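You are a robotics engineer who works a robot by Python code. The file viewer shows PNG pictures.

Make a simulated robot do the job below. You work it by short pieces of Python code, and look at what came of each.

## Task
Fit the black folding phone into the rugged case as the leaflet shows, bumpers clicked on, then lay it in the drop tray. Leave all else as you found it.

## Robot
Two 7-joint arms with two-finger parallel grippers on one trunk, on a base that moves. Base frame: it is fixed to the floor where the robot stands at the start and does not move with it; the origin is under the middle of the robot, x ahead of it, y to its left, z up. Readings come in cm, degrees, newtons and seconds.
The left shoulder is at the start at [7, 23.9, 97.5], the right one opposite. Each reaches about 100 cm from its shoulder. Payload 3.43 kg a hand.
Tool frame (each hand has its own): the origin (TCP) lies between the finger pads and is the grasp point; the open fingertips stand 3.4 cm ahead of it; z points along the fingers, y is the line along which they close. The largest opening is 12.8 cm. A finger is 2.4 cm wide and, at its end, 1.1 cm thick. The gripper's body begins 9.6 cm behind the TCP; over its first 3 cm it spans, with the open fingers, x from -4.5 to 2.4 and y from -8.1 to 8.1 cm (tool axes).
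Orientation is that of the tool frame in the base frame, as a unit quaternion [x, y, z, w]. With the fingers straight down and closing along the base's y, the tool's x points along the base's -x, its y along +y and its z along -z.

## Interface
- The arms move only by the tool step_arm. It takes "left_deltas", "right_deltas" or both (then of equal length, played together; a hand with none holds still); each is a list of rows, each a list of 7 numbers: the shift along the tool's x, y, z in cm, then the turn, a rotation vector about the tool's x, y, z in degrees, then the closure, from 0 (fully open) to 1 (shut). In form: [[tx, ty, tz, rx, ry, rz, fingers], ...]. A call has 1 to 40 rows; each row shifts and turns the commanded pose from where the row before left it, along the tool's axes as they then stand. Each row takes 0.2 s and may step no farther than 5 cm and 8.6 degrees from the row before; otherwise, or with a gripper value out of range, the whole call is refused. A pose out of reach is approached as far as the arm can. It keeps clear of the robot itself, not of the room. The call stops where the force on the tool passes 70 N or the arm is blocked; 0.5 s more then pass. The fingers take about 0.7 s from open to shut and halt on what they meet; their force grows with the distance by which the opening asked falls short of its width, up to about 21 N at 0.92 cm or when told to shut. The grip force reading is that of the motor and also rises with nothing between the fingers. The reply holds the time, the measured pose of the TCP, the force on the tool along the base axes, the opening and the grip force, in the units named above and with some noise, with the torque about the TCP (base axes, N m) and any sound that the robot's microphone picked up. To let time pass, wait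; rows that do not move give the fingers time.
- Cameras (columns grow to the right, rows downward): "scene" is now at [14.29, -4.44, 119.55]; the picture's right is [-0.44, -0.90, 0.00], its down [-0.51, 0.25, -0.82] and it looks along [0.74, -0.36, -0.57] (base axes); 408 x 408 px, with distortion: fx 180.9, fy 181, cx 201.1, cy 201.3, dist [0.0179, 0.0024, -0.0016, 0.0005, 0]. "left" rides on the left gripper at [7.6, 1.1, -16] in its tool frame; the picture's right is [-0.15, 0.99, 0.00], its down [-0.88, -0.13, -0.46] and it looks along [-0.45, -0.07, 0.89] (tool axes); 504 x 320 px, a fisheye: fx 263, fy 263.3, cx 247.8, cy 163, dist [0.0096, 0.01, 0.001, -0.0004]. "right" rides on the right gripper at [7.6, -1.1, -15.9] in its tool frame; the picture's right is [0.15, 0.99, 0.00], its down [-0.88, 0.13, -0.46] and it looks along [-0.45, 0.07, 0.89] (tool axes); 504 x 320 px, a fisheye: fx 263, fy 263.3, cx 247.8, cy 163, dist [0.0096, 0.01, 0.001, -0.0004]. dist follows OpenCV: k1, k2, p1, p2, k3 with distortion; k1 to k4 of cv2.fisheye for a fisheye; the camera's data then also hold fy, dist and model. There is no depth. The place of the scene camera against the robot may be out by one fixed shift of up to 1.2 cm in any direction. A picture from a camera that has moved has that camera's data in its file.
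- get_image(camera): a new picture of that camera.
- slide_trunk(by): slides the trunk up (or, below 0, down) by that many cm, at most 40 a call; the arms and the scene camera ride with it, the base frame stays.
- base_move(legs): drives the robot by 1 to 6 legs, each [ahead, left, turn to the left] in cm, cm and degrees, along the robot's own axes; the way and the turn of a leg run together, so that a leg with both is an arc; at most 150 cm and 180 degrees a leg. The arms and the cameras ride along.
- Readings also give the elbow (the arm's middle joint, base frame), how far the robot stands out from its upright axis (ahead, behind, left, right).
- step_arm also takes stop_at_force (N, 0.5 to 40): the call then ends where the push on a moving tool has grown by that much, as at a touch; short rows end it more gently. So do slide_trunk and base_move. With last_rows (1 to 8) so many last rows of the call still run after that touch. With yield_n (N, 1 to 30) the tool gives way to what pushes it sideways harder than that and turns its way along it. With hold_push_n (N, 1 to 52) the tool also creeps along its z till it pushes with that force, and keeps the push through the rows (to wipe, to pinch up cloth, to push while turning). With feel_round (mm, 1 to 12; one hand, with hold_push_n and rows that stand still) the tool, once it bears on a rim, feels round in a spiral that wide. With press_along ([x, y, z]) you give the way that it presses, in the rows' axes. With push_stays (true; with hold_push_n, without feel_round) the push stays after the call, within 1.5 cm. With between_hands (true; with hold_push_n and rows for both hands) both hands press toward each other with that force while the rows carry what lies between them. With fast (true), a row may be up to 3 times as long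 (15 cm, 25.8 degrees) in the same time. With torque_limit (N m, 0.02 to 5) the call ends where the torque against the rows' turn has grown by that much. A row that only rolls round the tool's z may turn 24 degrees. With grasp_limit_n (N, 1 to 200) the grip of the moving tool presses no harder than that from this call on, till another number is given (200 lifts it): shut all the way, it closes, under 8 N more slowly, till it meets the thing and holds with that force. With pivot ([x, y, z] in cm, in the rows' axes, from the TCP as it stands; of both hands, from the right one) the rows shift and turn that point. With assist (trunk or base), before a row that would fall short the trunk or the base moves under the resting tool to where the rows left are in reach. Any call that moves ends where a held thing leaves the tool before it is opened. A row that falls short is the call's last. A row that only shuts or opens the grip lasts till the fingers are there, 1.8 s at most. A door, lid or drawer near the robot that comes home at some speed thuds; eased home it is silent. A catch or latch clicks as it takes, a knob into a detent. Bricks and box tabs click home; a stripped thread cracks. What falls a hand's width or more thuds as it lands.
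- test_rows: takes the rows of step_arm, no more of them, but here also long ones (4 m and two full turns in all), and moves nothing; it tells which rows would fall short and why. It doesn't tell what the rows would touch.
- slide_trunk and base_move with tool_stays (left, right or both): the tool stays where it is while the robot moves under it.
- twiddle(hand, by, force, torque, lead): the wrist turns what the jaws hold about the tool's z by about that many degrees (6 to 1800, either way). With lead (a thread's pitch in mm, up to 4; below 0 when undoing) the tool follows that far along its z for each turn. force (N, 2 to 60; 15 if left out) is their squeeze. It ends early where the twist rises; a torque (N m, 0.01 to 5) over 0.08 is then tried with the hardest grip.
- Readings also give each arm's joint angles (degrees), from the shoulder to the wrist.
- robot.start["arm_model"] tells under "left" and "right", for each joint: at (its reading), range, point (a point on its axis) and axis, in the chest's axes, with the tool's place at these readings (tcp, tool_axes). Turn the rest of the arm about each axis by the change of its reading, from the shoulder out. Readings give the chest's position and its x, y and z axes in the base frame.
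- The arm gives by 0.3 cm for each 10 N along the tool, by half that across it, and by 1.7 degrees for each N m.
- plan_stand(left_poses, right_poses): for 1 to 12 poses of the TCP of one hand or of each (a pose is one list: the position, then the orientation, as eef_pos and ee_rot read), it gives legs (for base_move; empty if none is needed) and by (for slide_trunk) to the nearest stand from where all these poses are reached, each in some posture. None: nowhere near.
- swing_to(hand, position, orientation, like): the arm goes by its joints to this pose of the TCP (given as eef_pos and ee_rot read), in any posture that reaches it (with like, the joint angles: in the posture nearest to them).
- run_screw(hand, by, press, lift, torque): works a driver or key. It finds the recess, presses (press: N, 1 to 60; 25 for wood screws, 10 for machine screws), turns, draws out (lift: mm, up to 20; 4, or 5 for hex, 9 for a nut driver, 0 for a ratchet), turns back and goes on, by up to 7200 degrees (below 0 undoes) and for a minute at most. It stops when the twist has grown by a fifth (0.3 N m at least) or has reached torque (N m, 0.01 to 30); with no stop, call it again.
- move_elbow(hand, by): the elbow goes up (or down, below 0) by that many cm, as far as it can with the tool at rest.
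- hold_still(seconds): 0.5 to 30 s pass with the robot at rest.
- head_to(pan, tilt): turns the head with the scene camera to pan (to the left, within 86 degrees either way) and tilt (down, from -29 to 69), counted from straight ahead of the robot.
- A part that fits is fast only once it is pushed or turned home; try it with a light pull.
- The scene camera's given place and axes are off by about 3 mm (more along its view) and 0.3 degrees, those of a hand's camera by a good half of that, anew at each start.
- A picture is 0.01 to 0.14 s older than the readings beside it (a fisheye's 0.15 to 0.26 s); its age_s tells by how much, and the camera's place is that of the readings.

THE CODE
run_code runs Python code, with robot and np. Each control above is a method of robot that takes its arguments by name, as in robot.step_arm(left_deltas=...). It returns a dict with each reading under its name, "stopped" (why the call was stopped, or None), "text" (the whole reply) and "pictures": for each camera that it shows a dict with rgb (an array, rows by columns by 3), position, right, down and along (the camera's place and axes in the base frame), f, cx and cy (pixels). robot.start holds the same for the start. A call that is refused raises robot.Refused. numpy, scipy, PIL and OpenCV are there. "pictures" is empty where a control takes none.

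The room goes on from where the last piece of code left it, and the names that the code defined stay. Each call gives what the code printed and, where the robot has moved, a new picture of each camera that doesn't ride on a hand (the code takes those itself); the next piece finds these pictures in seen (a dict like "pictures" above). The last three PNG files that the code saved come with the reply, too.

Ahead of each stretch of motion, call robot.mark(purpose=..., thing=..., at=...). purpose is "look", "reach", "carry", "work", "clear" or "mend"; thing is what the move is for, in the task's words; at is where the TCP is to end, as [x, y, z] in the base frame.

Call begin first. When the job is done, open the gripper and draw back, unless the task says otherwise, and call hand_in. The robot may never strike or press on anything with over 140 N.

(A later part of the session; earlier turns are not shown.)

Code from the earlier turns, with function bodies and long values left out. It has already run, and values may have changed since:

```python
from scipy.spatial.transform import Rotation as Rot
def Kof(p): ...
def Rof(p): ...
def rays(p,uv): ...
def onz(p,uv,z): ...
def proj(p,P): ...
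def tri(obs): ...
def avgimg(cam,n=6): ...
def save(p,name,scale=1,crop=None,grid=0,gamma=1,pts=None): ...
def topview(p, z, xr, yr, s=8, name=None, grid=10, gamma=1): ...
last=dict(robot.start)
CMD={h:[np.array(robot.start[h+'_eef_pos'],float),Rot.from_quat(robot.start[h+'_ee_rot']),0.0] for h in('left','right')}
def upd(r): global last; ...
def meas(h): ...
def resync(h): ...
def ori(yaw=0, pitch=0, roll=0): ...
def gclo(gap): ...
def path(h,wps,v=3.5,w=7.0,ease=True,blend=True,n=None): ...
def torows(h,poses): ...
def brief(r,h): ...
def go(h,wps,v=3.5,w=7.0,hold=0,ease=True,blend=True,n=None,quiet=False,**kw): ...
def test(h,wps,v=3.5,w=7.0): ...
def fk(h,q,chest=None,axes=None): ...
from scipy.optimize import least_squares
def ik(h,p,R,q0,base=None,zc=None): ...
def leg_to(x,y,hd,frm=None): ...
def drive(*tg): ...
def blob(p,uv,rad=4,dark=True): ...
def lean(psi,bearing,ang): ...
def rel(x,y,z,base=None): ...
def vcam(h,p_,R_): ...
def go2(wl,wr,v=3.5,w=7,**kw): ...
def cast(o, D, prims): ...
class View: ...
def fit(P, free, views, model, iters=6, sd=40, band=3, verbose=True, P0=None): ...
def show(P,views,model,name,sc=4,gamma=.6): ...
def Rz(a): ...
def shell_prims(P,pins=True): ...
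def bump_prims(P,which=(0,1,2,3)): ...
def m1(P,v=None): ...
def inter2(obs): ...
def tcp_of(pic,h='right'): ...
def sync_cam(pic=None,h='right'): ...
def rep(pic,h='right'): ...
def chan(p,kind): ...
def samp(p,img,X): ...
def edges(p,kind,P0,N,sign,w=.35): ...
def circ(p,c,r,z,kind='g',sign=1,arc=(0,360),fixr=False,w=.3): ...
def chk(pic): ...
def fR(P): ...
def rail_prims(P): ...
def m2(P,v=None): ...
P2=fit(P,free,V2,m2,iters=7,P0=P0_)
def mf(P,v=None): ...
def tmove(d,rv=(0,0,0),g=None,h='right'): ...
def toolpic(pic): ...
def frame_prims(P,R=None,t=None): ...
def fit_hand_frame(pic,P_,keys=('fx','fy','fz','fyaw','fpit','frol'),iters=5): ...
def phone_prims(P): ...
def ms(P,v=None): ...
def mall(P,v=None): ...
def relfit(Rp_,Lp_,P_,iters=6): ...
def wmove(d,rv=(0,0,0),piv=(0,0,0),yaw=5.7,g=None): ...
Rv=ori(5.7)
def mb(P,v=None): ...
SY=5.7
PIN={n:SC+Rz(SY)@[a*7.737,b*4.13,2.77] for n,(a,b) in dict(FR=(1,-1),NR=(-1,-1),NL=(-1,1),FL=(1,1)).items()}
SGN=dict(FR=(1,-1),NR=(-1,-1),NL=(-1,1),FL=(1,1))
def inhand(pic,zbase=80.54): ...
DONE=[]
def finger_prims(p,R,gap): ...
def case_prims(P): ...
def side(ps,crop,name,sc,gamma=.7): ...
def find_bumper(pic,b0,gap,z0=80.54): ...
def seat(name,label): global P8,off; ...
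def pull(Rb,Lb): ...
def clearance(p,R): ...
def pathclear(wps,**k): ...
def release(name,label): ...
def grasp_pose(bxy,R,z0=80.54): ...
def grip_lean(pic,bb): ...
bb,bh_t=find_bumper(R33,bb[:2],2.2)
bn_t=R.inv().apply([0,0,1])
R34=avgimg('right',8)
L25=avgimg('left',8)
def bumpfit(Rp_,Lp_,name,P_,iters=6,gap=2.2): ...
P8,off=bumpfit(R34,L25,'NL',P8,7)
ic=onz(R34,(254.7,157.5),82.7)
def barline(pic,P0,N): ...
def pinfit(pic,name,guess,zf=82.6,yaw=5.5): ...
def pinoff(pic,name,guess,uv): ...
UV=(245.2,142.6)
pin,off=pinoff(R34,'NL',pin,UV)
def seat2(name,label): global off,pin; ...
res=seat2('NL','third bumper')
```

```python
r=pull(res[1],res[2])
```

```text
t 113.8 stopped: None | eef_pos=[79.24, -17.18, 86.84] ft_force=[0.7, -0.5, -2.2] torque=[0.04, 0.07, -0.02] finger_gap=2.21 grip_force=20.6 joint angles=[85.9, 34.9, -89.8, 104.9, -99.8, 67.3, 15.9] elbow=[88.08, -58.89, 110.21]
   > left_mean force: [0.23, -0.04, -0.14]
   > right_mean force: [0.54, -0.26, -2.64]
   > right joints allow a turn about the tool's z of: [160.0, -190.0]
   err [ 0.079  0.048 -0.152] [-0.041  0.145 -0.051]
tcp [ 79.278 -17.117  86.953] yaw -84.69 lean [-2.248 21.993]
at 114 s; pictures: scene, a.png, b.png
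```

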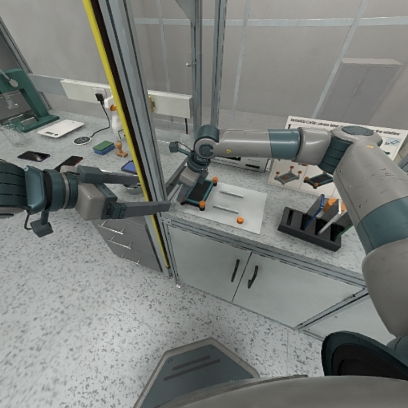

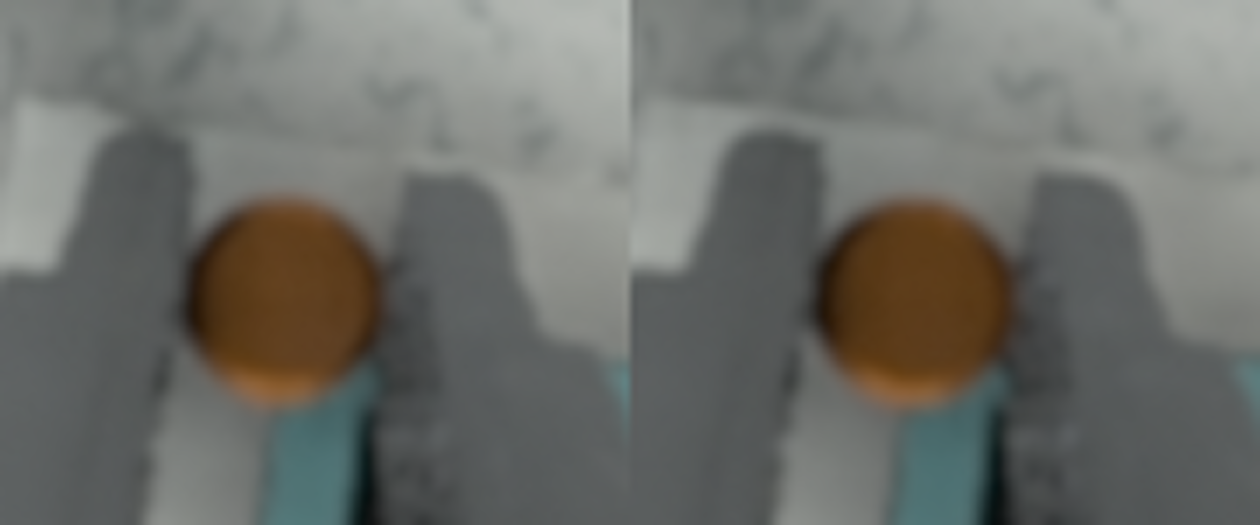

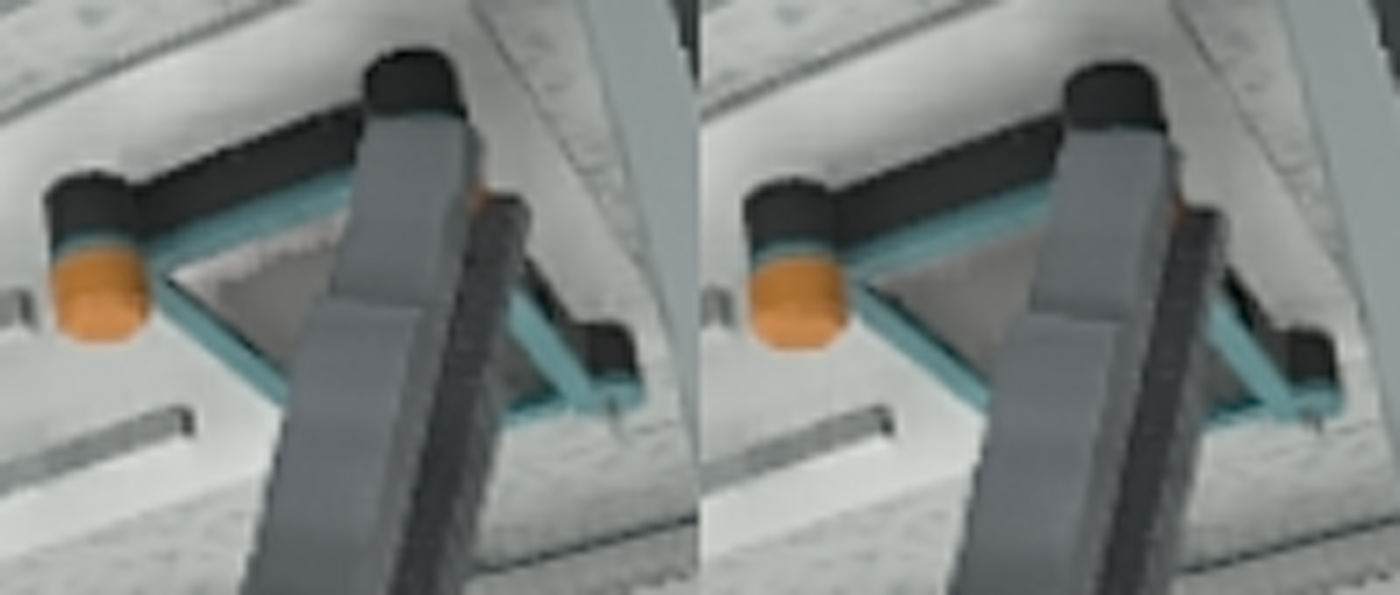

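```python
release('NL','third bumper')
p,R,g=CMD['right']
RL2=lean(-99,81,22)
b=np.array([P2['b1x']+.2,P2['b1y']+.05]);pg=grasp_pose(b,RL2)
wps=[(p+[0,-.4,3.0],R,g),(pg+[0,1.2,4.6],RL2,g),(pg+[0,0,1.9],RL2,g)]
pathclear(wps);t=test('right',wps)
assert 'every row' in t['text']
robot.mark(purpose='reach',thing='fourth bumper',at=pg.round(1).tolist())
r=go('right',wps,v=2.5,w=7.5,hold=2)
R35=avgimg('right',6);rep(R35);L26=avgimg('left',8)
bb,bt=find_bumper(R35,b,r['right_finger_gap'])
save(R35,'a.png',4,(130,0,400,235),grid=10,gamma=.8);save(L26,'b.png',7,(150,10,330,110),grid=10,gamma=.6)
```

```text
[]
clearance pane/post/left hand [2.991 1.79  8.909]
every row is in reach
t 118.4 stopped: None | eef_pos=[80.43, -40.32, 86.17] ft_force=[0.7, -0.1, 0.2] torque=[-0.01, -0.02, 0.0] finger_gap=3.7 grip_force=0.0 joint angles=[84.3, 66.6, -91.4, 133.7, -107.1, 67.0, 28.8] elbow=[85.79, -82.5, 110.46]
   > left_mean force: [0.32, 0.05, 0.14]
   > right_mean force: [-0.14, -0.27, -0.45]
   > right joints allow a turn about the tool's z of: [140.0, -200.0]
   err [-0.109  0.004 -0.111] [ 0.234 -0.243 -0.052]
tcp [ 80.473 -40.307  86.227] yaw -98.98 lean [ 3.554 21.998]
hx=80.420(0.005) hy=-39.421(0.005)
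centroid [ 80.458 -39.41   81.14 ] in tool [-1.357 -0.206  5.589]
at 118 s; pictures: scene, a.png, b.png
```

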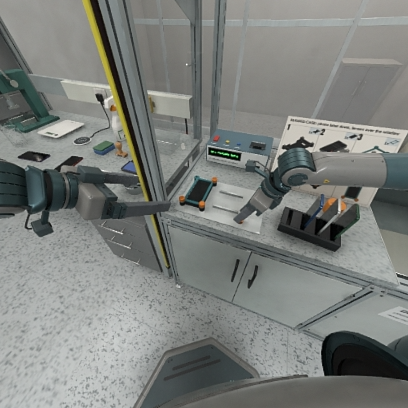

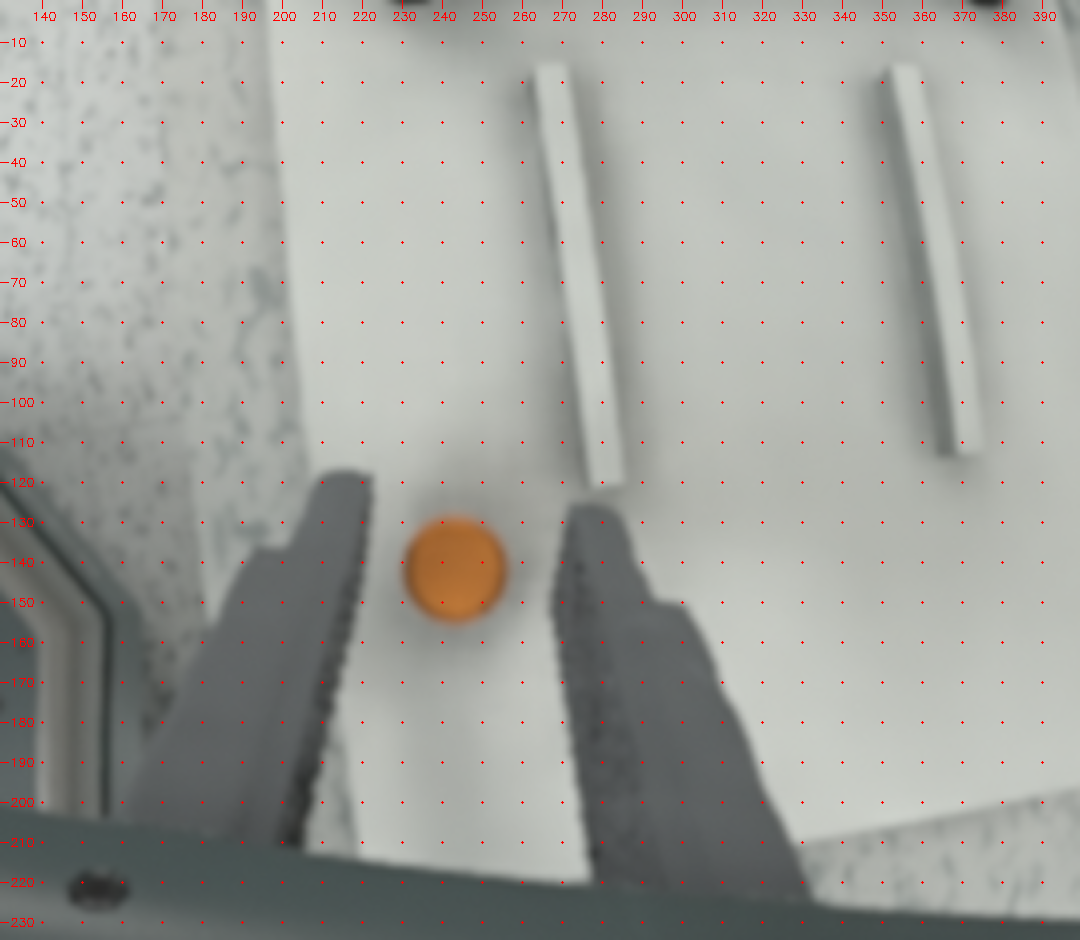

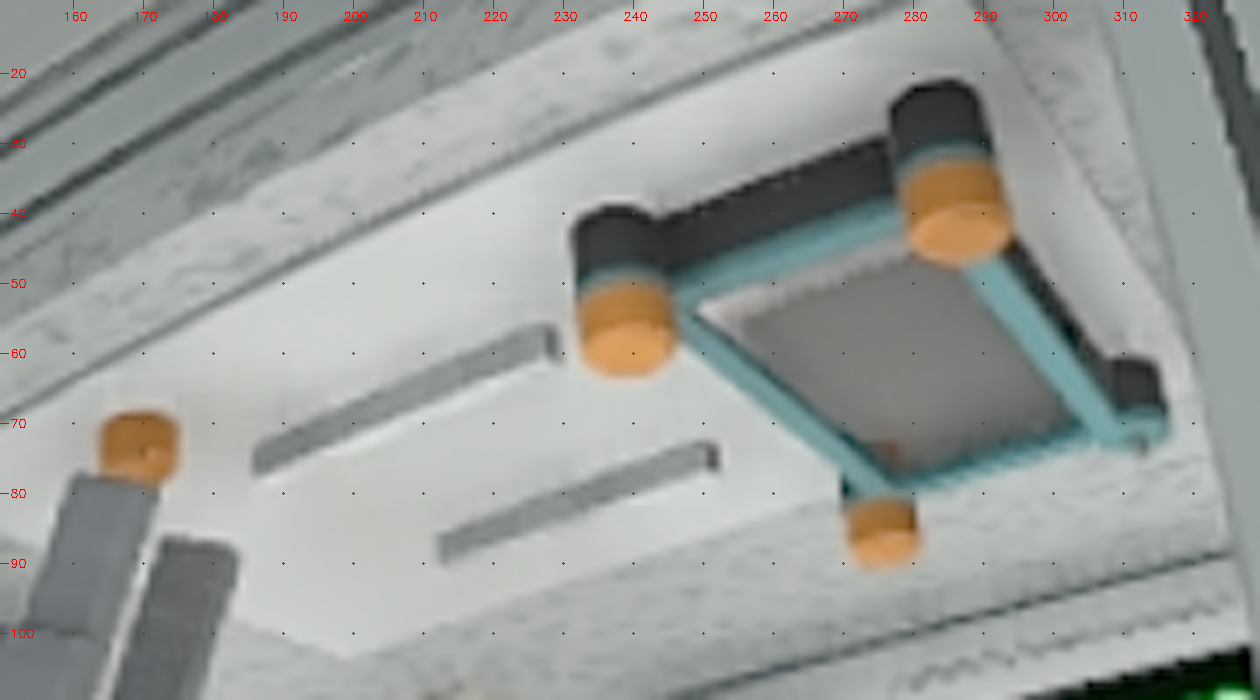

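```python
r,R36,L27=grip_lean(R35,bb)
assert 2.0<r['right_finger_gap']<2.35
bb,bh_t=find_bumper(R36,bb[:2],2.2);p,R=sync_cam(R36);bn_t=R.inv().apply([0,0,1]);g=CMD['right'][2]
R2_=Rot.from_euler('z',14.7,degrees=True)*R
pin=np.array([94.35,-14.72,83.3]);tg=pin+[0,0,.7]-R2_.apply(bh_t)
wps=[(p+[0,0,5.2],R,g),(tg+[-.2,-.4,1.5],R2_,g),(tg,R2_,g)]
pathclear(wps);t=test('right',wps);assert 'every row' in t['text']
robot.mark(purpose='carry',thing='fourth bumper',at=(tg-[0,0,1.2]).round(1).tolist())
r=go('right',wps,v=2.3,hold=2)
R37=avgimg('right',8);rep(R37);L28=avgimg('left',8)
pin,off=pinfit(R37,'FL',pin,82.65)
save(R37,'a.png',12,(200,110,290,185),grid=5,gamma=.5);save(R37,'b.png',3,(50,0,400,235),grid=10,gamma=.8)
```

```text
t 120.0 stopped: None | eef_pos=[80.58, -40.29, 84.45] ft_force=[-0.7, -0.3, 0.2] torque=[0.0, -0.04, 0.03] finger_gap=3.39 grip_force=0.1 joint angles=[82.0, 66.4, -92.1, 133.2, -109.7, 65.6, 29.0] elbow=[85.85, -82.07, 109.8]
   > right joints allow a turn about the tool's z of: [140.0, -200.0]
   err [0.072 0.038 0.019] [ 0.234 -0.243 -0.052]
t 121.6 stopped: None | eef_pos=[80.56, -40.26, 84.43] ft_force=[0.1, -0.1, 0.3] torque=[0.0, -0.01, -0.01] finger_gap=2.19 grip_force=20.6 joint angles=[82.0, 66.3, -92.0, 133.1, -109.5, 65.6, 28.9] elbow=[85.62, -82.44, 109.72]
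   > left_mean force: [0.05, 0.09, 0.02]
   > right_mean force: [0.07, 0.0, 0.2]
   > right joints allow a turn about the tool's z of: [140.0, -200.0]
   err [ 0.052  0.068 -0.001] [ 0.176  0.032 -0.166]
tcp [ 80.519 -40.208  84.526] yaw -99.04 lean [ 3.388 21.897]
hx=80.465(0.005) hy=-39.263(0.005)
centroid [ 80.607 -39.216  81.14 ] in tool [-0.649 -0.202  4.04 ]
clearance pane/post/left hand [ 2.73  11.513 16.48 ]
every row is in reach
t 125.7 stopped: None | eef_pos=[94.65, -15.61, 87.83] ft_force=[0.1, 0.7, 0.5] torque=[0.02, 0.02, 0.01] finger_gap=2.19 grip_force=20.5 joint angles=[86.6, 33.4, -87.7, 77.1, -88.6, 67.8, -13.0] elbow=[88.21, -58.18, 110.03]
   > left_mean force: [-0.3, 0.11, -0.12]
   > right_mean force: [0.13, 0.22, -0.05]
   > right joints allow a turn about the tool's z of: [180.0, -150.0]
   err [ 0.007  0.01  -0.156] [-0.137 -0.33   0.134]
tcp [ 94.538 -15.707  87.895] yaw -84.17 lean [-1.787 22.06 ]
32 49 pin [ 94.313 -14.782  82.65 ] yaw 5.39 rms 0.009 bumper [ 94.323 -14.84    1.095   0.035] [ 94.273 -14.808  83.907] off [ 0.005 -0.059  0.607]
at 126 s; pictures: scene, a.png, b.png
```

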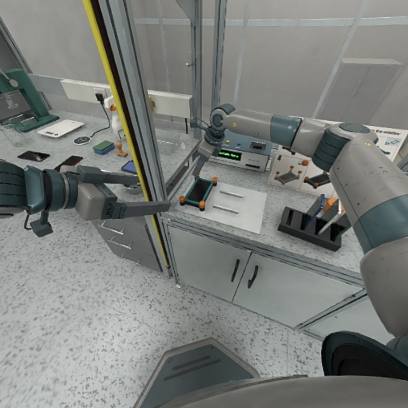

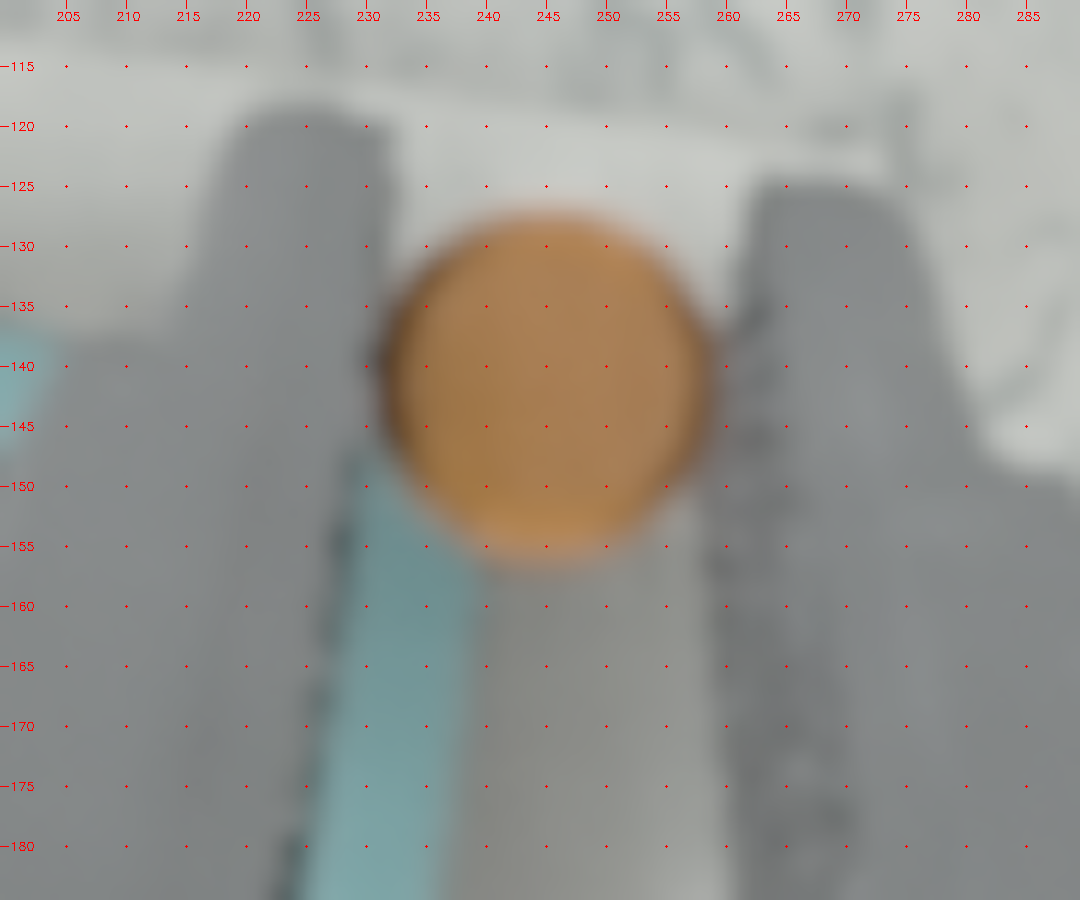

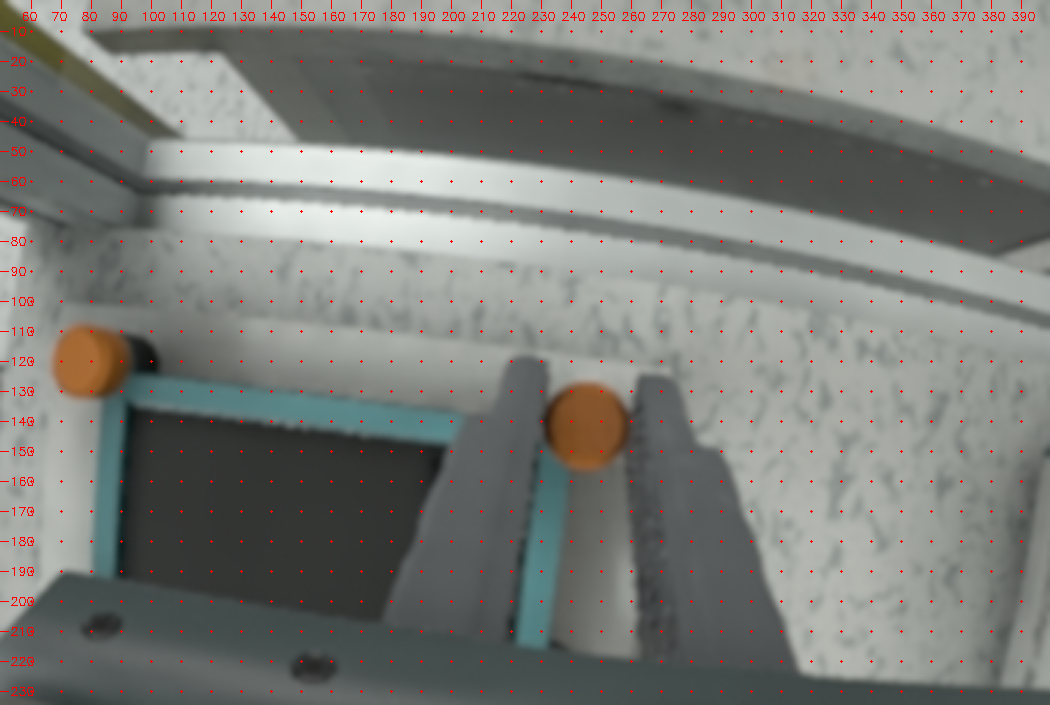

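```python
UV=(245.2,141.9)
pin,off=pinoff(R37,'FL',pin,UV)
robot.mark(purpose='work',thing='fourth bumper',at=(CMD['right'][0]-[0,0,off[2]+.5]).round(1).tolist())
w1=wmove([-off[0],-off[1],-0.2]);w2=wmove([-off[0],-off[1],-off[2]-.55-.75])
r=go('right',[w1,w2],v=.17,ease=False,blend=False,stop_at_force=14)
Rb=avgimg('right',6);rep(Rb);Lb=avgimg('left',8);pinoff(Rb,'FL',pin,UV)
save(Lb,'c.png',8,(220,10,335,105),grid=10,gamma=.6)
if 'snap' in r['text']: r=pull(Rb,Lb)
else: side([R37,Rb],(215,110,305,185),'a.png',7)
```

```text
32 49 pin [ 94.312 -14.78   82.65 ] yaw 5.39 rms 0.009 bumper [ 94.323 -14.84    1.095   0.035] [ 94.273 -14.808  83.907] off [ 0.006 -0.061  0.607]
OFF [ 0.041 -0.048  0.607]
t 128.3 stopped: None | eef_pos=[94.66, -15.59, 86.71] ft_force=[1.9, -1.7, 10.2] torque=[0.03, -0.01, -0.01] finger_gap=2.19 grip_force=20.2 joint angles=[85.5, 33.3, -87.9, 76.9, -89.4, 66.6, -13.2] elbow=[88.08, -57.85, 109.47]
   > right joints allow a turn about the tool's z of: [180.0, -150.0]
   > heard: snap
   err [ 0.063 -0.014  0.631] [ 0.226 -0.6   -0.083]
tcp [ 94.559 -15.617  86.735] yaw -84.13 lean [-1.585 22.39 ]
32 50 pin [ 94.317 -14.747  82.65 ] yaw 5.47 rms 0.014 bumper [ 94.346 -14.704   1.116   0.034] [ 94.308 -14.695  82.751] off [ 0.033  0.04  -0.549]
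OFF [ 0.075  0.024 -0.549]
t 129.6 stopped: None | eef_pos=[94.5, -15.64, 86.74] ft_force=[0.0, -1.3, -2.4] torque=[0.0, -0.08, 0.06] finger_gap=2.19 grip_force=20.1 joint angles=[85.6, 33.3, -87.8, 76.9, -89.0, 67.2, -13.2] elbow=[88.13, -57.72, 109.76]
   > left_mean force: [0.34, -0.12, -0.03]
   > right_mean force: [0.97, -0.03, -1.84]
   > right joints allow a turn about the tool's z of: [180.0, -150.0]
   err [-0.097 -0.064 -0.295] [-0.046 -0.23   0.073]
tcp [ 94.375 -15.416  86.811] yaw -84.27 lean [-2.048 21.901]
at 130 s; pictures: scene, c.png, a.png, b.png
```

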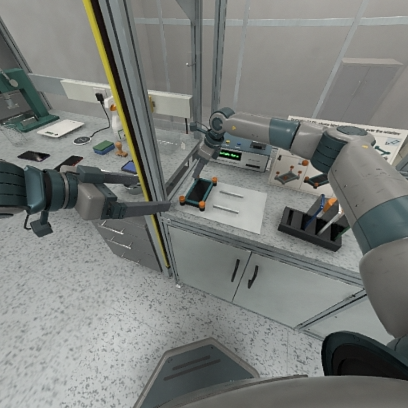

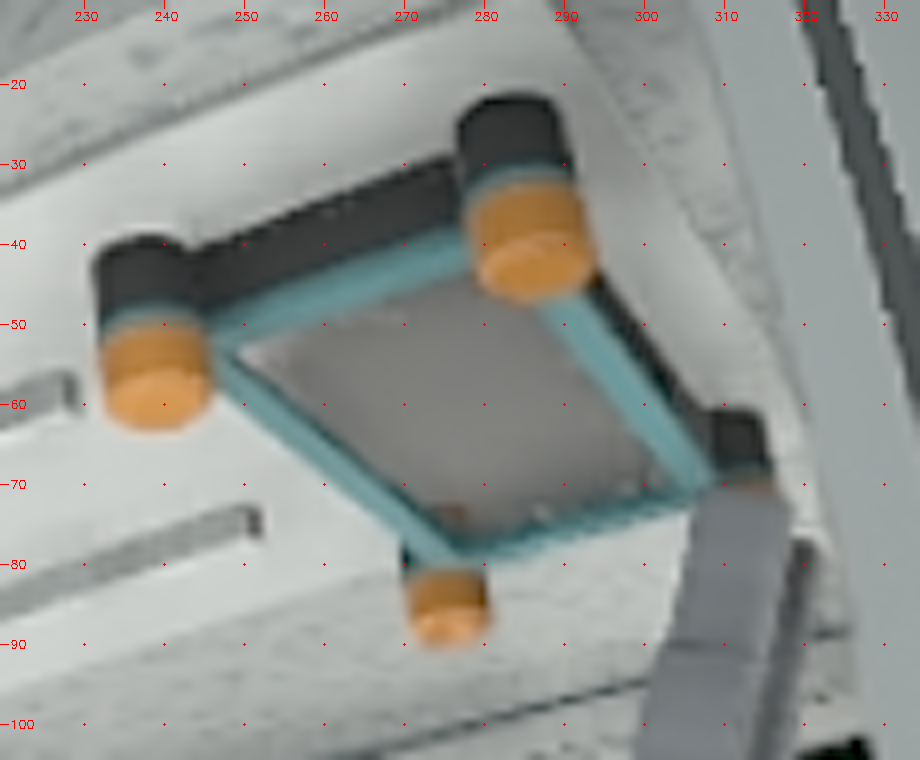

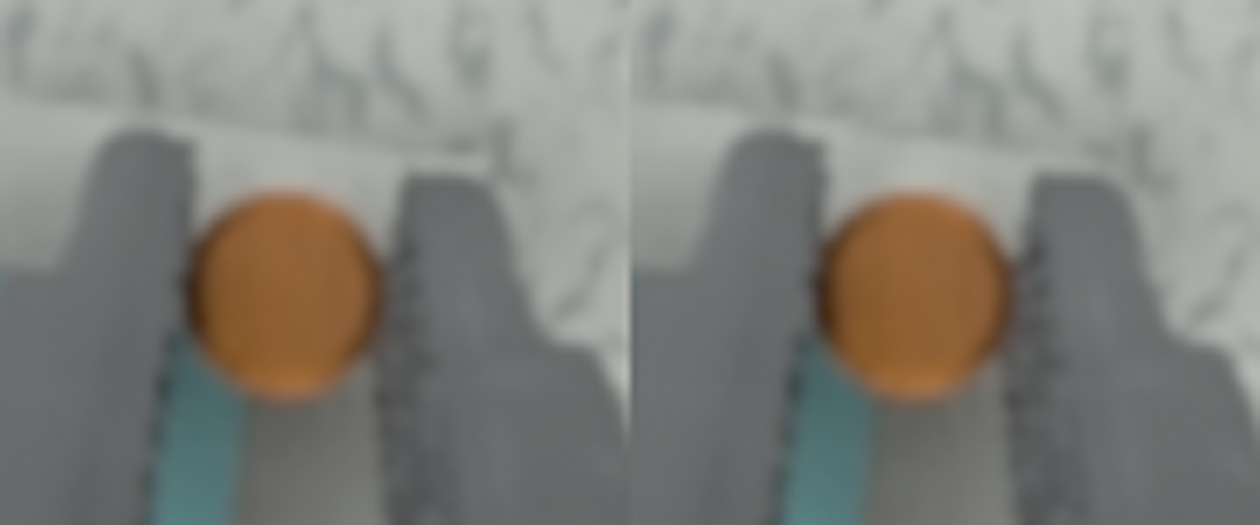

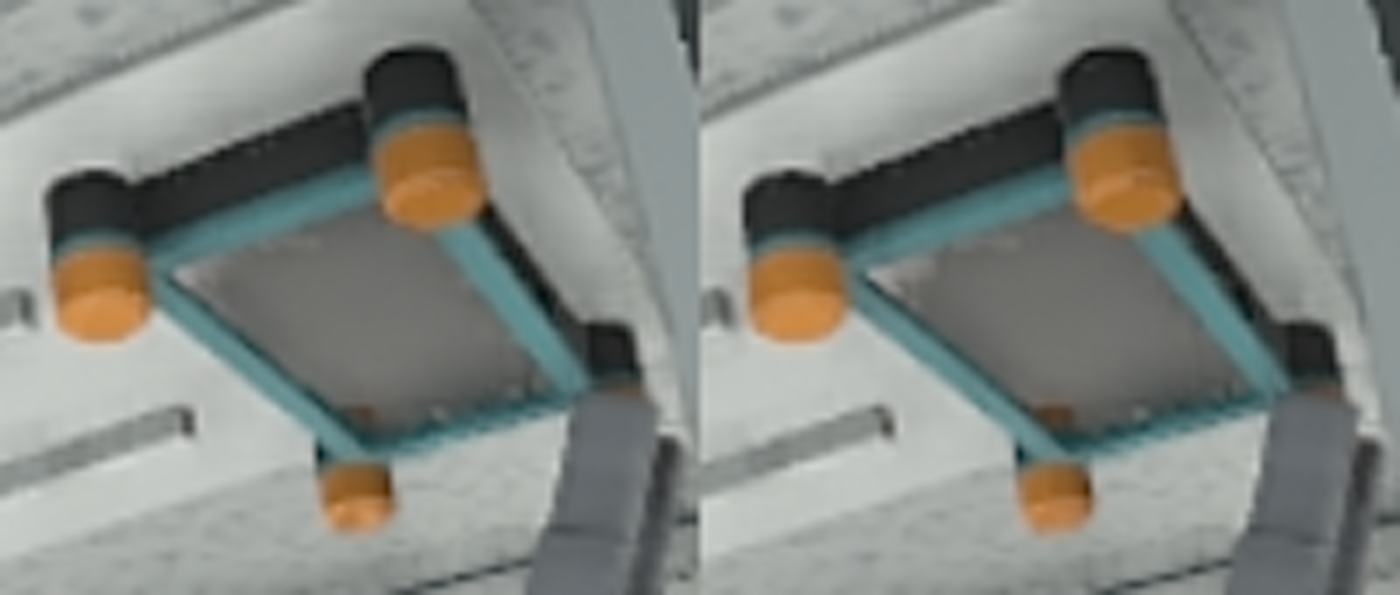

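```python
p,R,g=CMD['right']
cc=np.array([87.0,-19.72])
robot.mark(purpose='clear',thing='fourth bumper',at=(p+[0,0,2.5]).round(1).tolist())
go('right',[wmove([0,0,-.33])],n=1,quiet=True)
r=go('right',[(None,None,gclo(3.7))],n=2,hold=1,quiet=True);DONE.append('FL')
p,R,g=CMD['right']
wps=[(p+[0,-.5,2.8],R,g),([90,-21.0,89.8],lean(-38,95.7,11),gclo(7)),([*cc,88.6],Rv,gclo(9.4)),([*cc,87.0],Rv,gclo(9.4))]
print(np.array([clearance(a,b)[0] for a,b,_ in path('right',wps)]).round(1))
t=test('right',wps);assert 'every row' in t['text']
assert min(clearance(a,b)[0] for a,b,_ in path('right',wps))>.9
robot.mark(purpose='reach',thing='phone in the rugged case',at=[*cc,84.1])
r=go('right',wps,v=2.0,w=7.5,hold=2)
R38=avgimg('right',6);rep(R38);L29=avgimg('left',10)
save(R38,'a.png',4,(150,0,370,235),grid=10,gamma=.7);save(L29,'b.png',10,(220,10,335,105),grid=10,gamma=.7)
Q=dict(P8);Q.update(sx=86.55,sy=-19.6,z0=80.51,syaw=5.7,plug=0,_ytx=0,_yty=0,_ytz=0,**{k:P2[k] for k in P2 if k.startswith('_L')},**{'dz'+n:.1 for n in DONE})
vl=View(L29,(224,14,328,100),.6,'_L','_y');vl.exclude(proj(vl.cpic(Q),[[Q['sx'],Q['sy'],82.35]+Rz(SY)@[a*6.0,b_*2.4,0] for a,b_ in((1,1),(1,-1),(-1,-1),(-1,1))]))
mc=lambda P,v=None:case_prims(P)
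Q=fit(Q,{**{k:(.04,.3) for k in['sx','sy','z0','fzo']+['dz'+n for n in DONE]},'syaw':(.3,1)},[vl],mc,iters=7,sd=20,verbose=False)
```

```text
[2.9 3.3 3.7 4.1 4.7 5.4 5.8 5.5 5.  4.1 3.4 2.7 2.2 1.8 1.6 1.6]
every row is in reach
t 135.2 stopped: None | eef_pos=[86.94, -19.77, 86.9] ft_force=[0.0, -0.5, 0.8] torque=[-0.01, 0.0, -0.02] finger_gap=9.29 grip_force=0.0 joint angles=[90.8, 27.8, -94.0, 84.4, -89.4, 86.5, -89.0] elbow=[87.18, -53.92, 112.99]
   > left_mean force: [-0.27, -0.02, -0.19]
   > right_mean force: [-0.02, 0.08, -0.63]
   > right joints allow a turn about the tool's z of: [260.0, -80.0]
   err [-0.06 -0.05 -0.1 ] [-0.097 -0.349 -0.084]
tcp [ 86.782 -19.875  87.018] yaw 5.58 lean [ 0.27  -0.231]
sx=86.629(0.011) sy=-19.724(0.004) z0=80.610(0.009) fzo=2.029(0.007) dzFR=0.099(0.016) dzNR=0.035(0.011) dzNL=0.098(0.012) dzFL=-0.144(0.026) syaw=6.052(0.024)
at 135 s; pictures: scene, a.png, b.png
```

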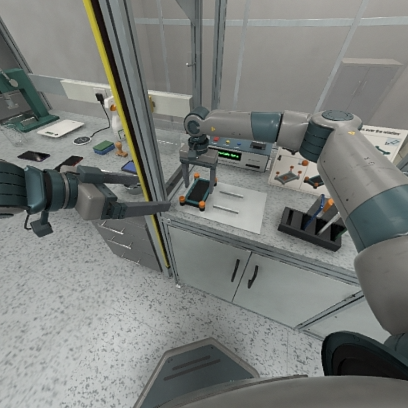

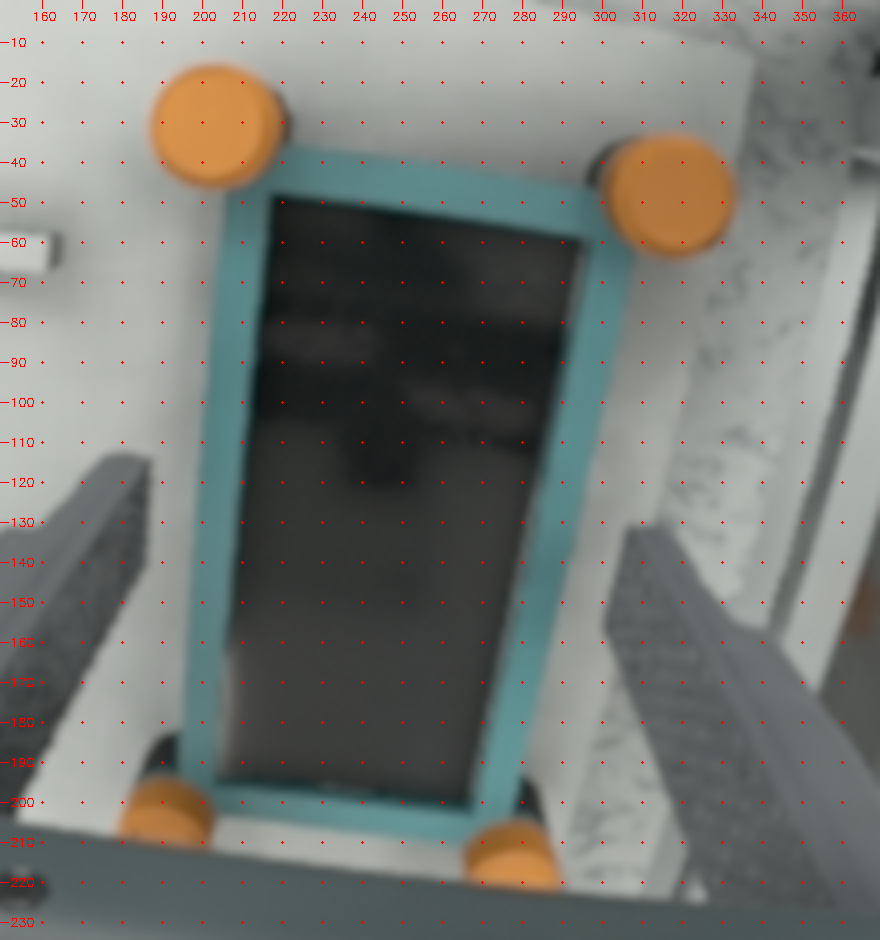

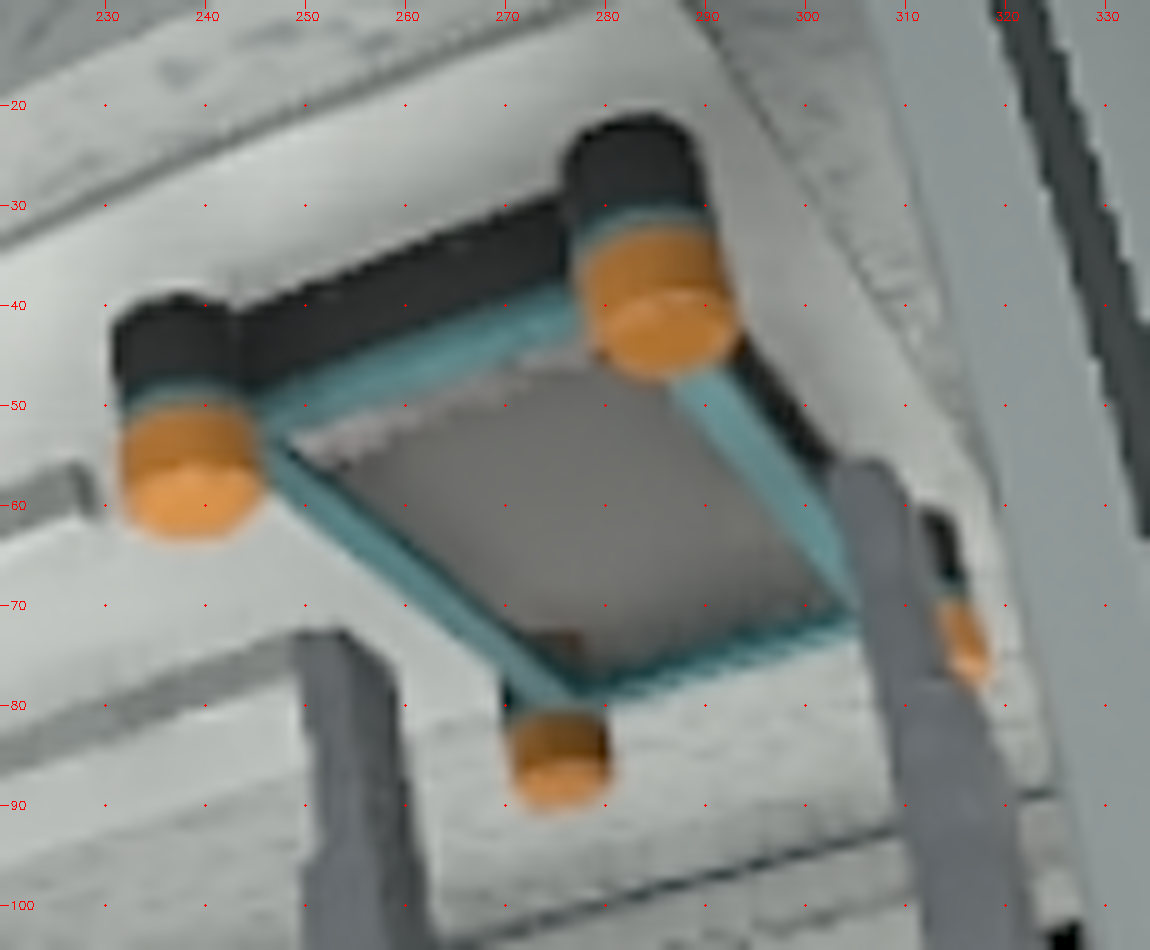

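```python
c4=onz(R38,[(217.5,47.7),(296,59.3),(267.3,202),(203.3,194.3)],82.65);p,R=tcp_of(R38);ct=R.inv().apply(c4.mean(0)-p);print(c4.mean(0),ct)
c,Rc_,g=CMD['right'];d=R.apply([ct[0]-.1,ct[1]+.17,0]);dz=84.1-p[2]
r=go('right',[(c+[d[0],d[1],-1],Rc_,g),(c+[d[0],d[1],dz],Rc_,gclo(9.0))],v=.5,ease=False,blend=False,stop_at_force=4)
r=go('right',[(None,None,gclo(6.5))],n=4,hold=1,ease=False)
assert 7.5<r['right_finger_gap']<8.1
R39=avgimg('right',4);rep(R39);p,R=sync_cam(R39);g=CMD['right'][2];zgrip=p[2]
wps=[(p+[0,-.3,5],R,g),([83.5,-31,103],R,g)]
pathclear(wps);t=test('right',wps);assert 'every row' in t['text']
robot.mark(purpose='carry',thing='phone in the rugged case',at=[112,-146,82.9])
r=go('right',wps,v=2.4,hold=2)
R40=avgimg('right',4);L30=avgimg('left',8)
side([R39,R40],(160,0,360,235),'a.png',3);save(L30,'b.png',7,(160,110,330,220),grid=10,gamma=.7)
```

```text
[ 86.856 -20.08   82.65 ] [-0.034 -0.192  4.369]
t 136.8 stopped: None | eef_pos=[87.26, -19.71, 84.08] ft_force=[-0.5, -0.6, 1.0] torque=[0.0, -0.01, -0.02] finger_gap=8.97 grip_force=0.1 joint angles=[88.5, 27.5, -94.8, 83.5, -91.1, 84.6, -89.5] elbow=[87.25, -53.46, 111.58]
   > right joints allow a turn about the tool's z of: [260.0, -80.0]
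   err [ 0.124  0.019 -0.002] [-0.217 -0.24  -0.084]
t 138.6 stopped: None | eef_pos=[87.24, -19.69, 84.06] ft_force=[0.4, 1.6, 1.6] torque=[0.02, -0.01, -0.02] finger_gap=7.86 grip_force=21.5 joint angles=[88.5, 27.6, -94.7, 83.5, -91.1, 84.4, -89.6] elbow=[87.24, -53.68, 111.08]
   > left_mean force: [-0.14, -0.04, -0.05]
   > right_mean force: [0.23, 0.47, 2.18]
   > right joints allow a turn about the tool's z of: [260.0, -80.0]
   err [ 0.104  0.039 -0.022] [-0.103 -0.235 -0.084]
tcp [ 87.127 -19.709  84.025] yaw 5.54 lean [ 0.067 -0.121]
clearance pane/post/left hand [ 1.664  6.882 13.403]
every row is in reach
t 141.5 stopped: None | eef_pos=[83.41, -31.19, 102.92] ft_force=[0.3, 0.4, -3.8] torque=[0.01, 0.01, 0.01] finger_gap=7.86 grip_force=21.1 joint angles=[104.2, 41.1, -87.8, 104.0, -77.1, 98.6, -81.7] elbow=[88.07, -64.5, 121.12]
   > left_mean force: [-0.11, -0.05, 0.09]
   > right_mean force: [-0.57, -0.69, -3.45]
   > right joints allow a turn about the tool's z of: [260.0, -90.0]
   err [-0.09 -0.19 -0.08] [ 0.013 -0.053  0.078]
at 142 s; pictures: scene, a.png, b.png
```

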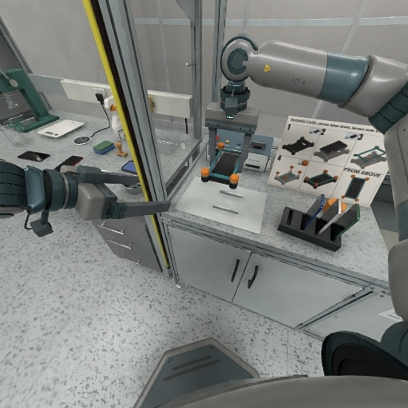

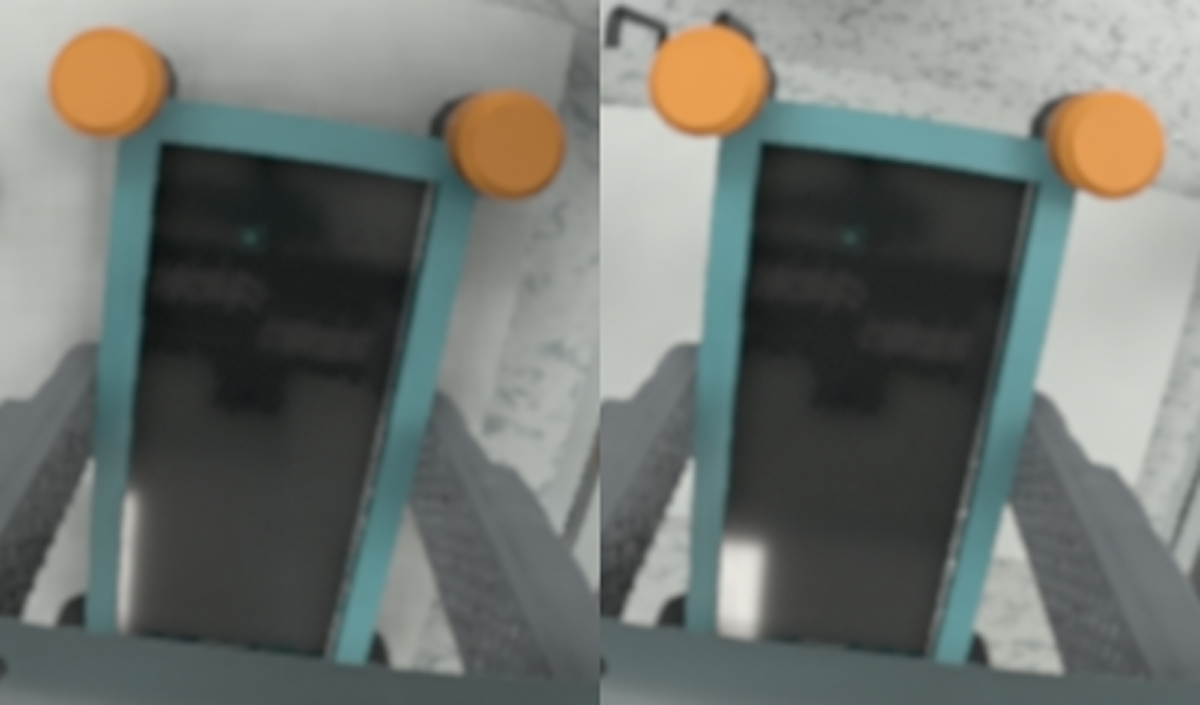

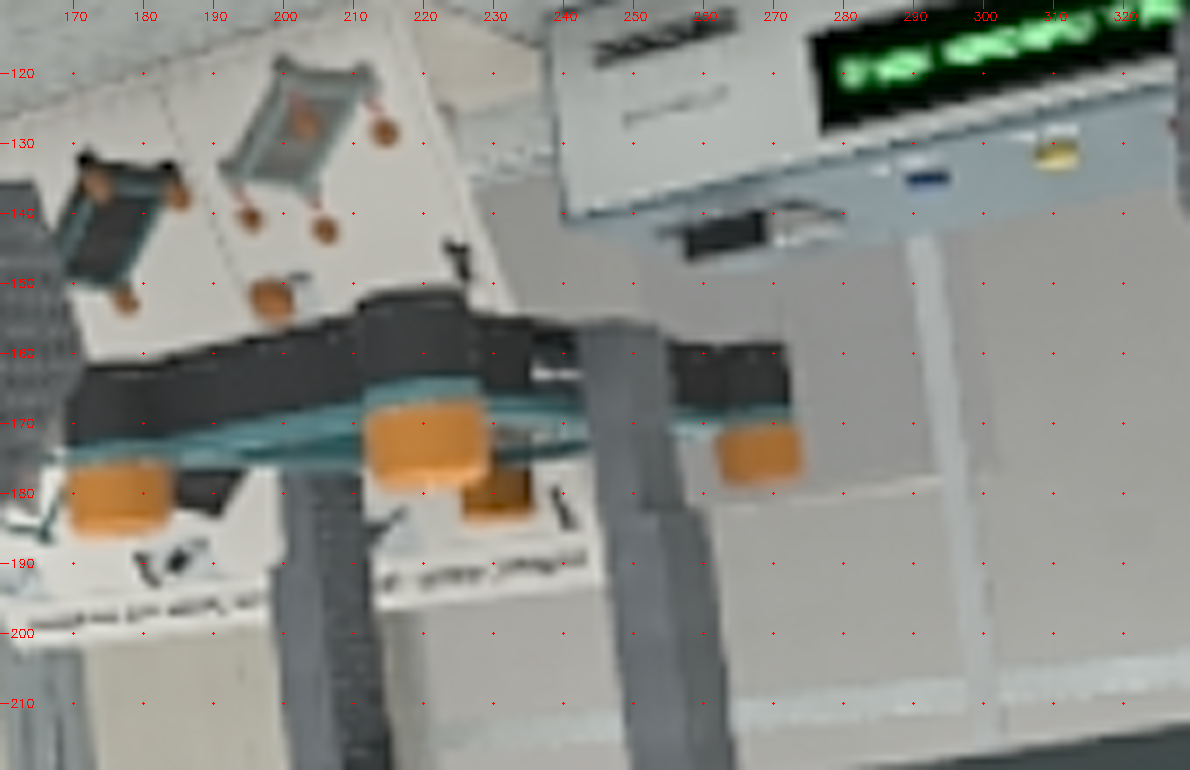

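```python
r=drive((36,-93,40))
r=upd(robot.head_to(pan=-68,tilt=36))
p,R=sync_cam();g=CMD['right'][2]
Rt=Rot.from_euler('z',-90,degrees=True)*R;Rm=Rot.from_euler('z',-40,degrees=True)*R
wpsT=[([102,-106,101.5],Rm,g),([112,-144.5,92],Rt,g),([112,-146,85],Rt,g)]
t=test('right',wpsT,v=3.2,w=6)
q=last['right_joint angles']
for a,b,_ in path('right',wpsT,3.2,6)[::3]:
    q,e,pts=ik('right',a,b,q);print(a.round(),q.round(),round(e,2),pts[3].round())
S11=avgimg('scene',4);save(S11,'a.png',3,pts=proj(S11,[[112+a,-146+b,79.3] for a in(-5,5) for b in(-9,9)]))
```

```text
None
clock: 144.5
left_eef_pos: [71.13, -58.22, 103.14]
left_ee_rot: [0.138, 0.873, -0.074, 0.463]
left_ft_force: [0.5, 0.5, 0.4]
left_torque: [0.0, -0.01, -0.03]
left_finger_gap: 12.77
left_grip_force: 0.0
left_joint angles: [91.3, 49.5, -83.0, 142.9, 58.1, -50.8, 48.7]
left_elbow: [29.43, -27.28, 113.7]
right_eef_pos: [94.31, -71.83, 102.88]
right_ee_rot: [-0.049, 0.999, -0.001, 0.001]
right_ft_force: [0.2, -0.4, -3.7]
right_torque: [-0.01, -0.03, 0.03]
right_finger_gap: 7.86
right_grip_force: 21.0
right_joint angles: [104.2, 41.2, -87.8, 104.0, -77.0, 98.6, -81.6]
right_elbow: [98.83, -104.9, 121.05]
trunk travel left (down, up): [-60.5, 33.5]
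robot x, y, heading: [36.12, -92.82, 40.0]
stands out: [63.9, 29.9, 61.6, 56.9]
chest position: [36.44, -92.67, 112.49]
chest axes: [[0.7659, 0.643, -0.0039], [-0.643, 0.7659, 0.0004], [0.0033, 0.0022, 1.0]]
head pan, tilt: [-14.0, 45.0]
every row is in reach
[ 95. -73. 103.] [104.  43. -88. 105. -77.  99. -81.] 0.0 [  99. -106.  121.]
[ 97. -82. 103.] [105.  55. -88. 112. -77. 100. -75.] 0.0 [  98. -115.  120.]
[ 99. -91. 102.] [106.  67. -88. 116. -77. 102. -72.] 0.0 [  96. -124.  118.]
[ 101. -100.  102.] [107.  79. -88. 117. -78. 105. -73.] 0.0 [  92. -131.  116.]
[ 103. -109.  101.] [107.  89. -88. 114. -82. 108. -75.] 0.0 [  87. -137.  114.]
[ 105. -118.   99.] [105.  98. -88. 108. -86. 107. -79.] 0.0 [  83. -141.  112.]
[ 107. -127.   96.] [103. 103. -88.  99. -91. 105. -83.] 0.0 [  79. -143.  111.]
[ 110. -136.   94.] [100. 105. -88.  86. -94. 102. -87.] 0.0 [  78. -144.  111.]
[ 112. -144.   91.] [ 96. 105. -89.  70. -93.  96. -90.] 0.0 [  78. -144.  112.]
[ 112. -146.   85.] [ 82. 104. -93.  66. -84.  81. -94.] 0.0 [  79. -144.  113.]
at 146 s; pictures: scene, a.png
```

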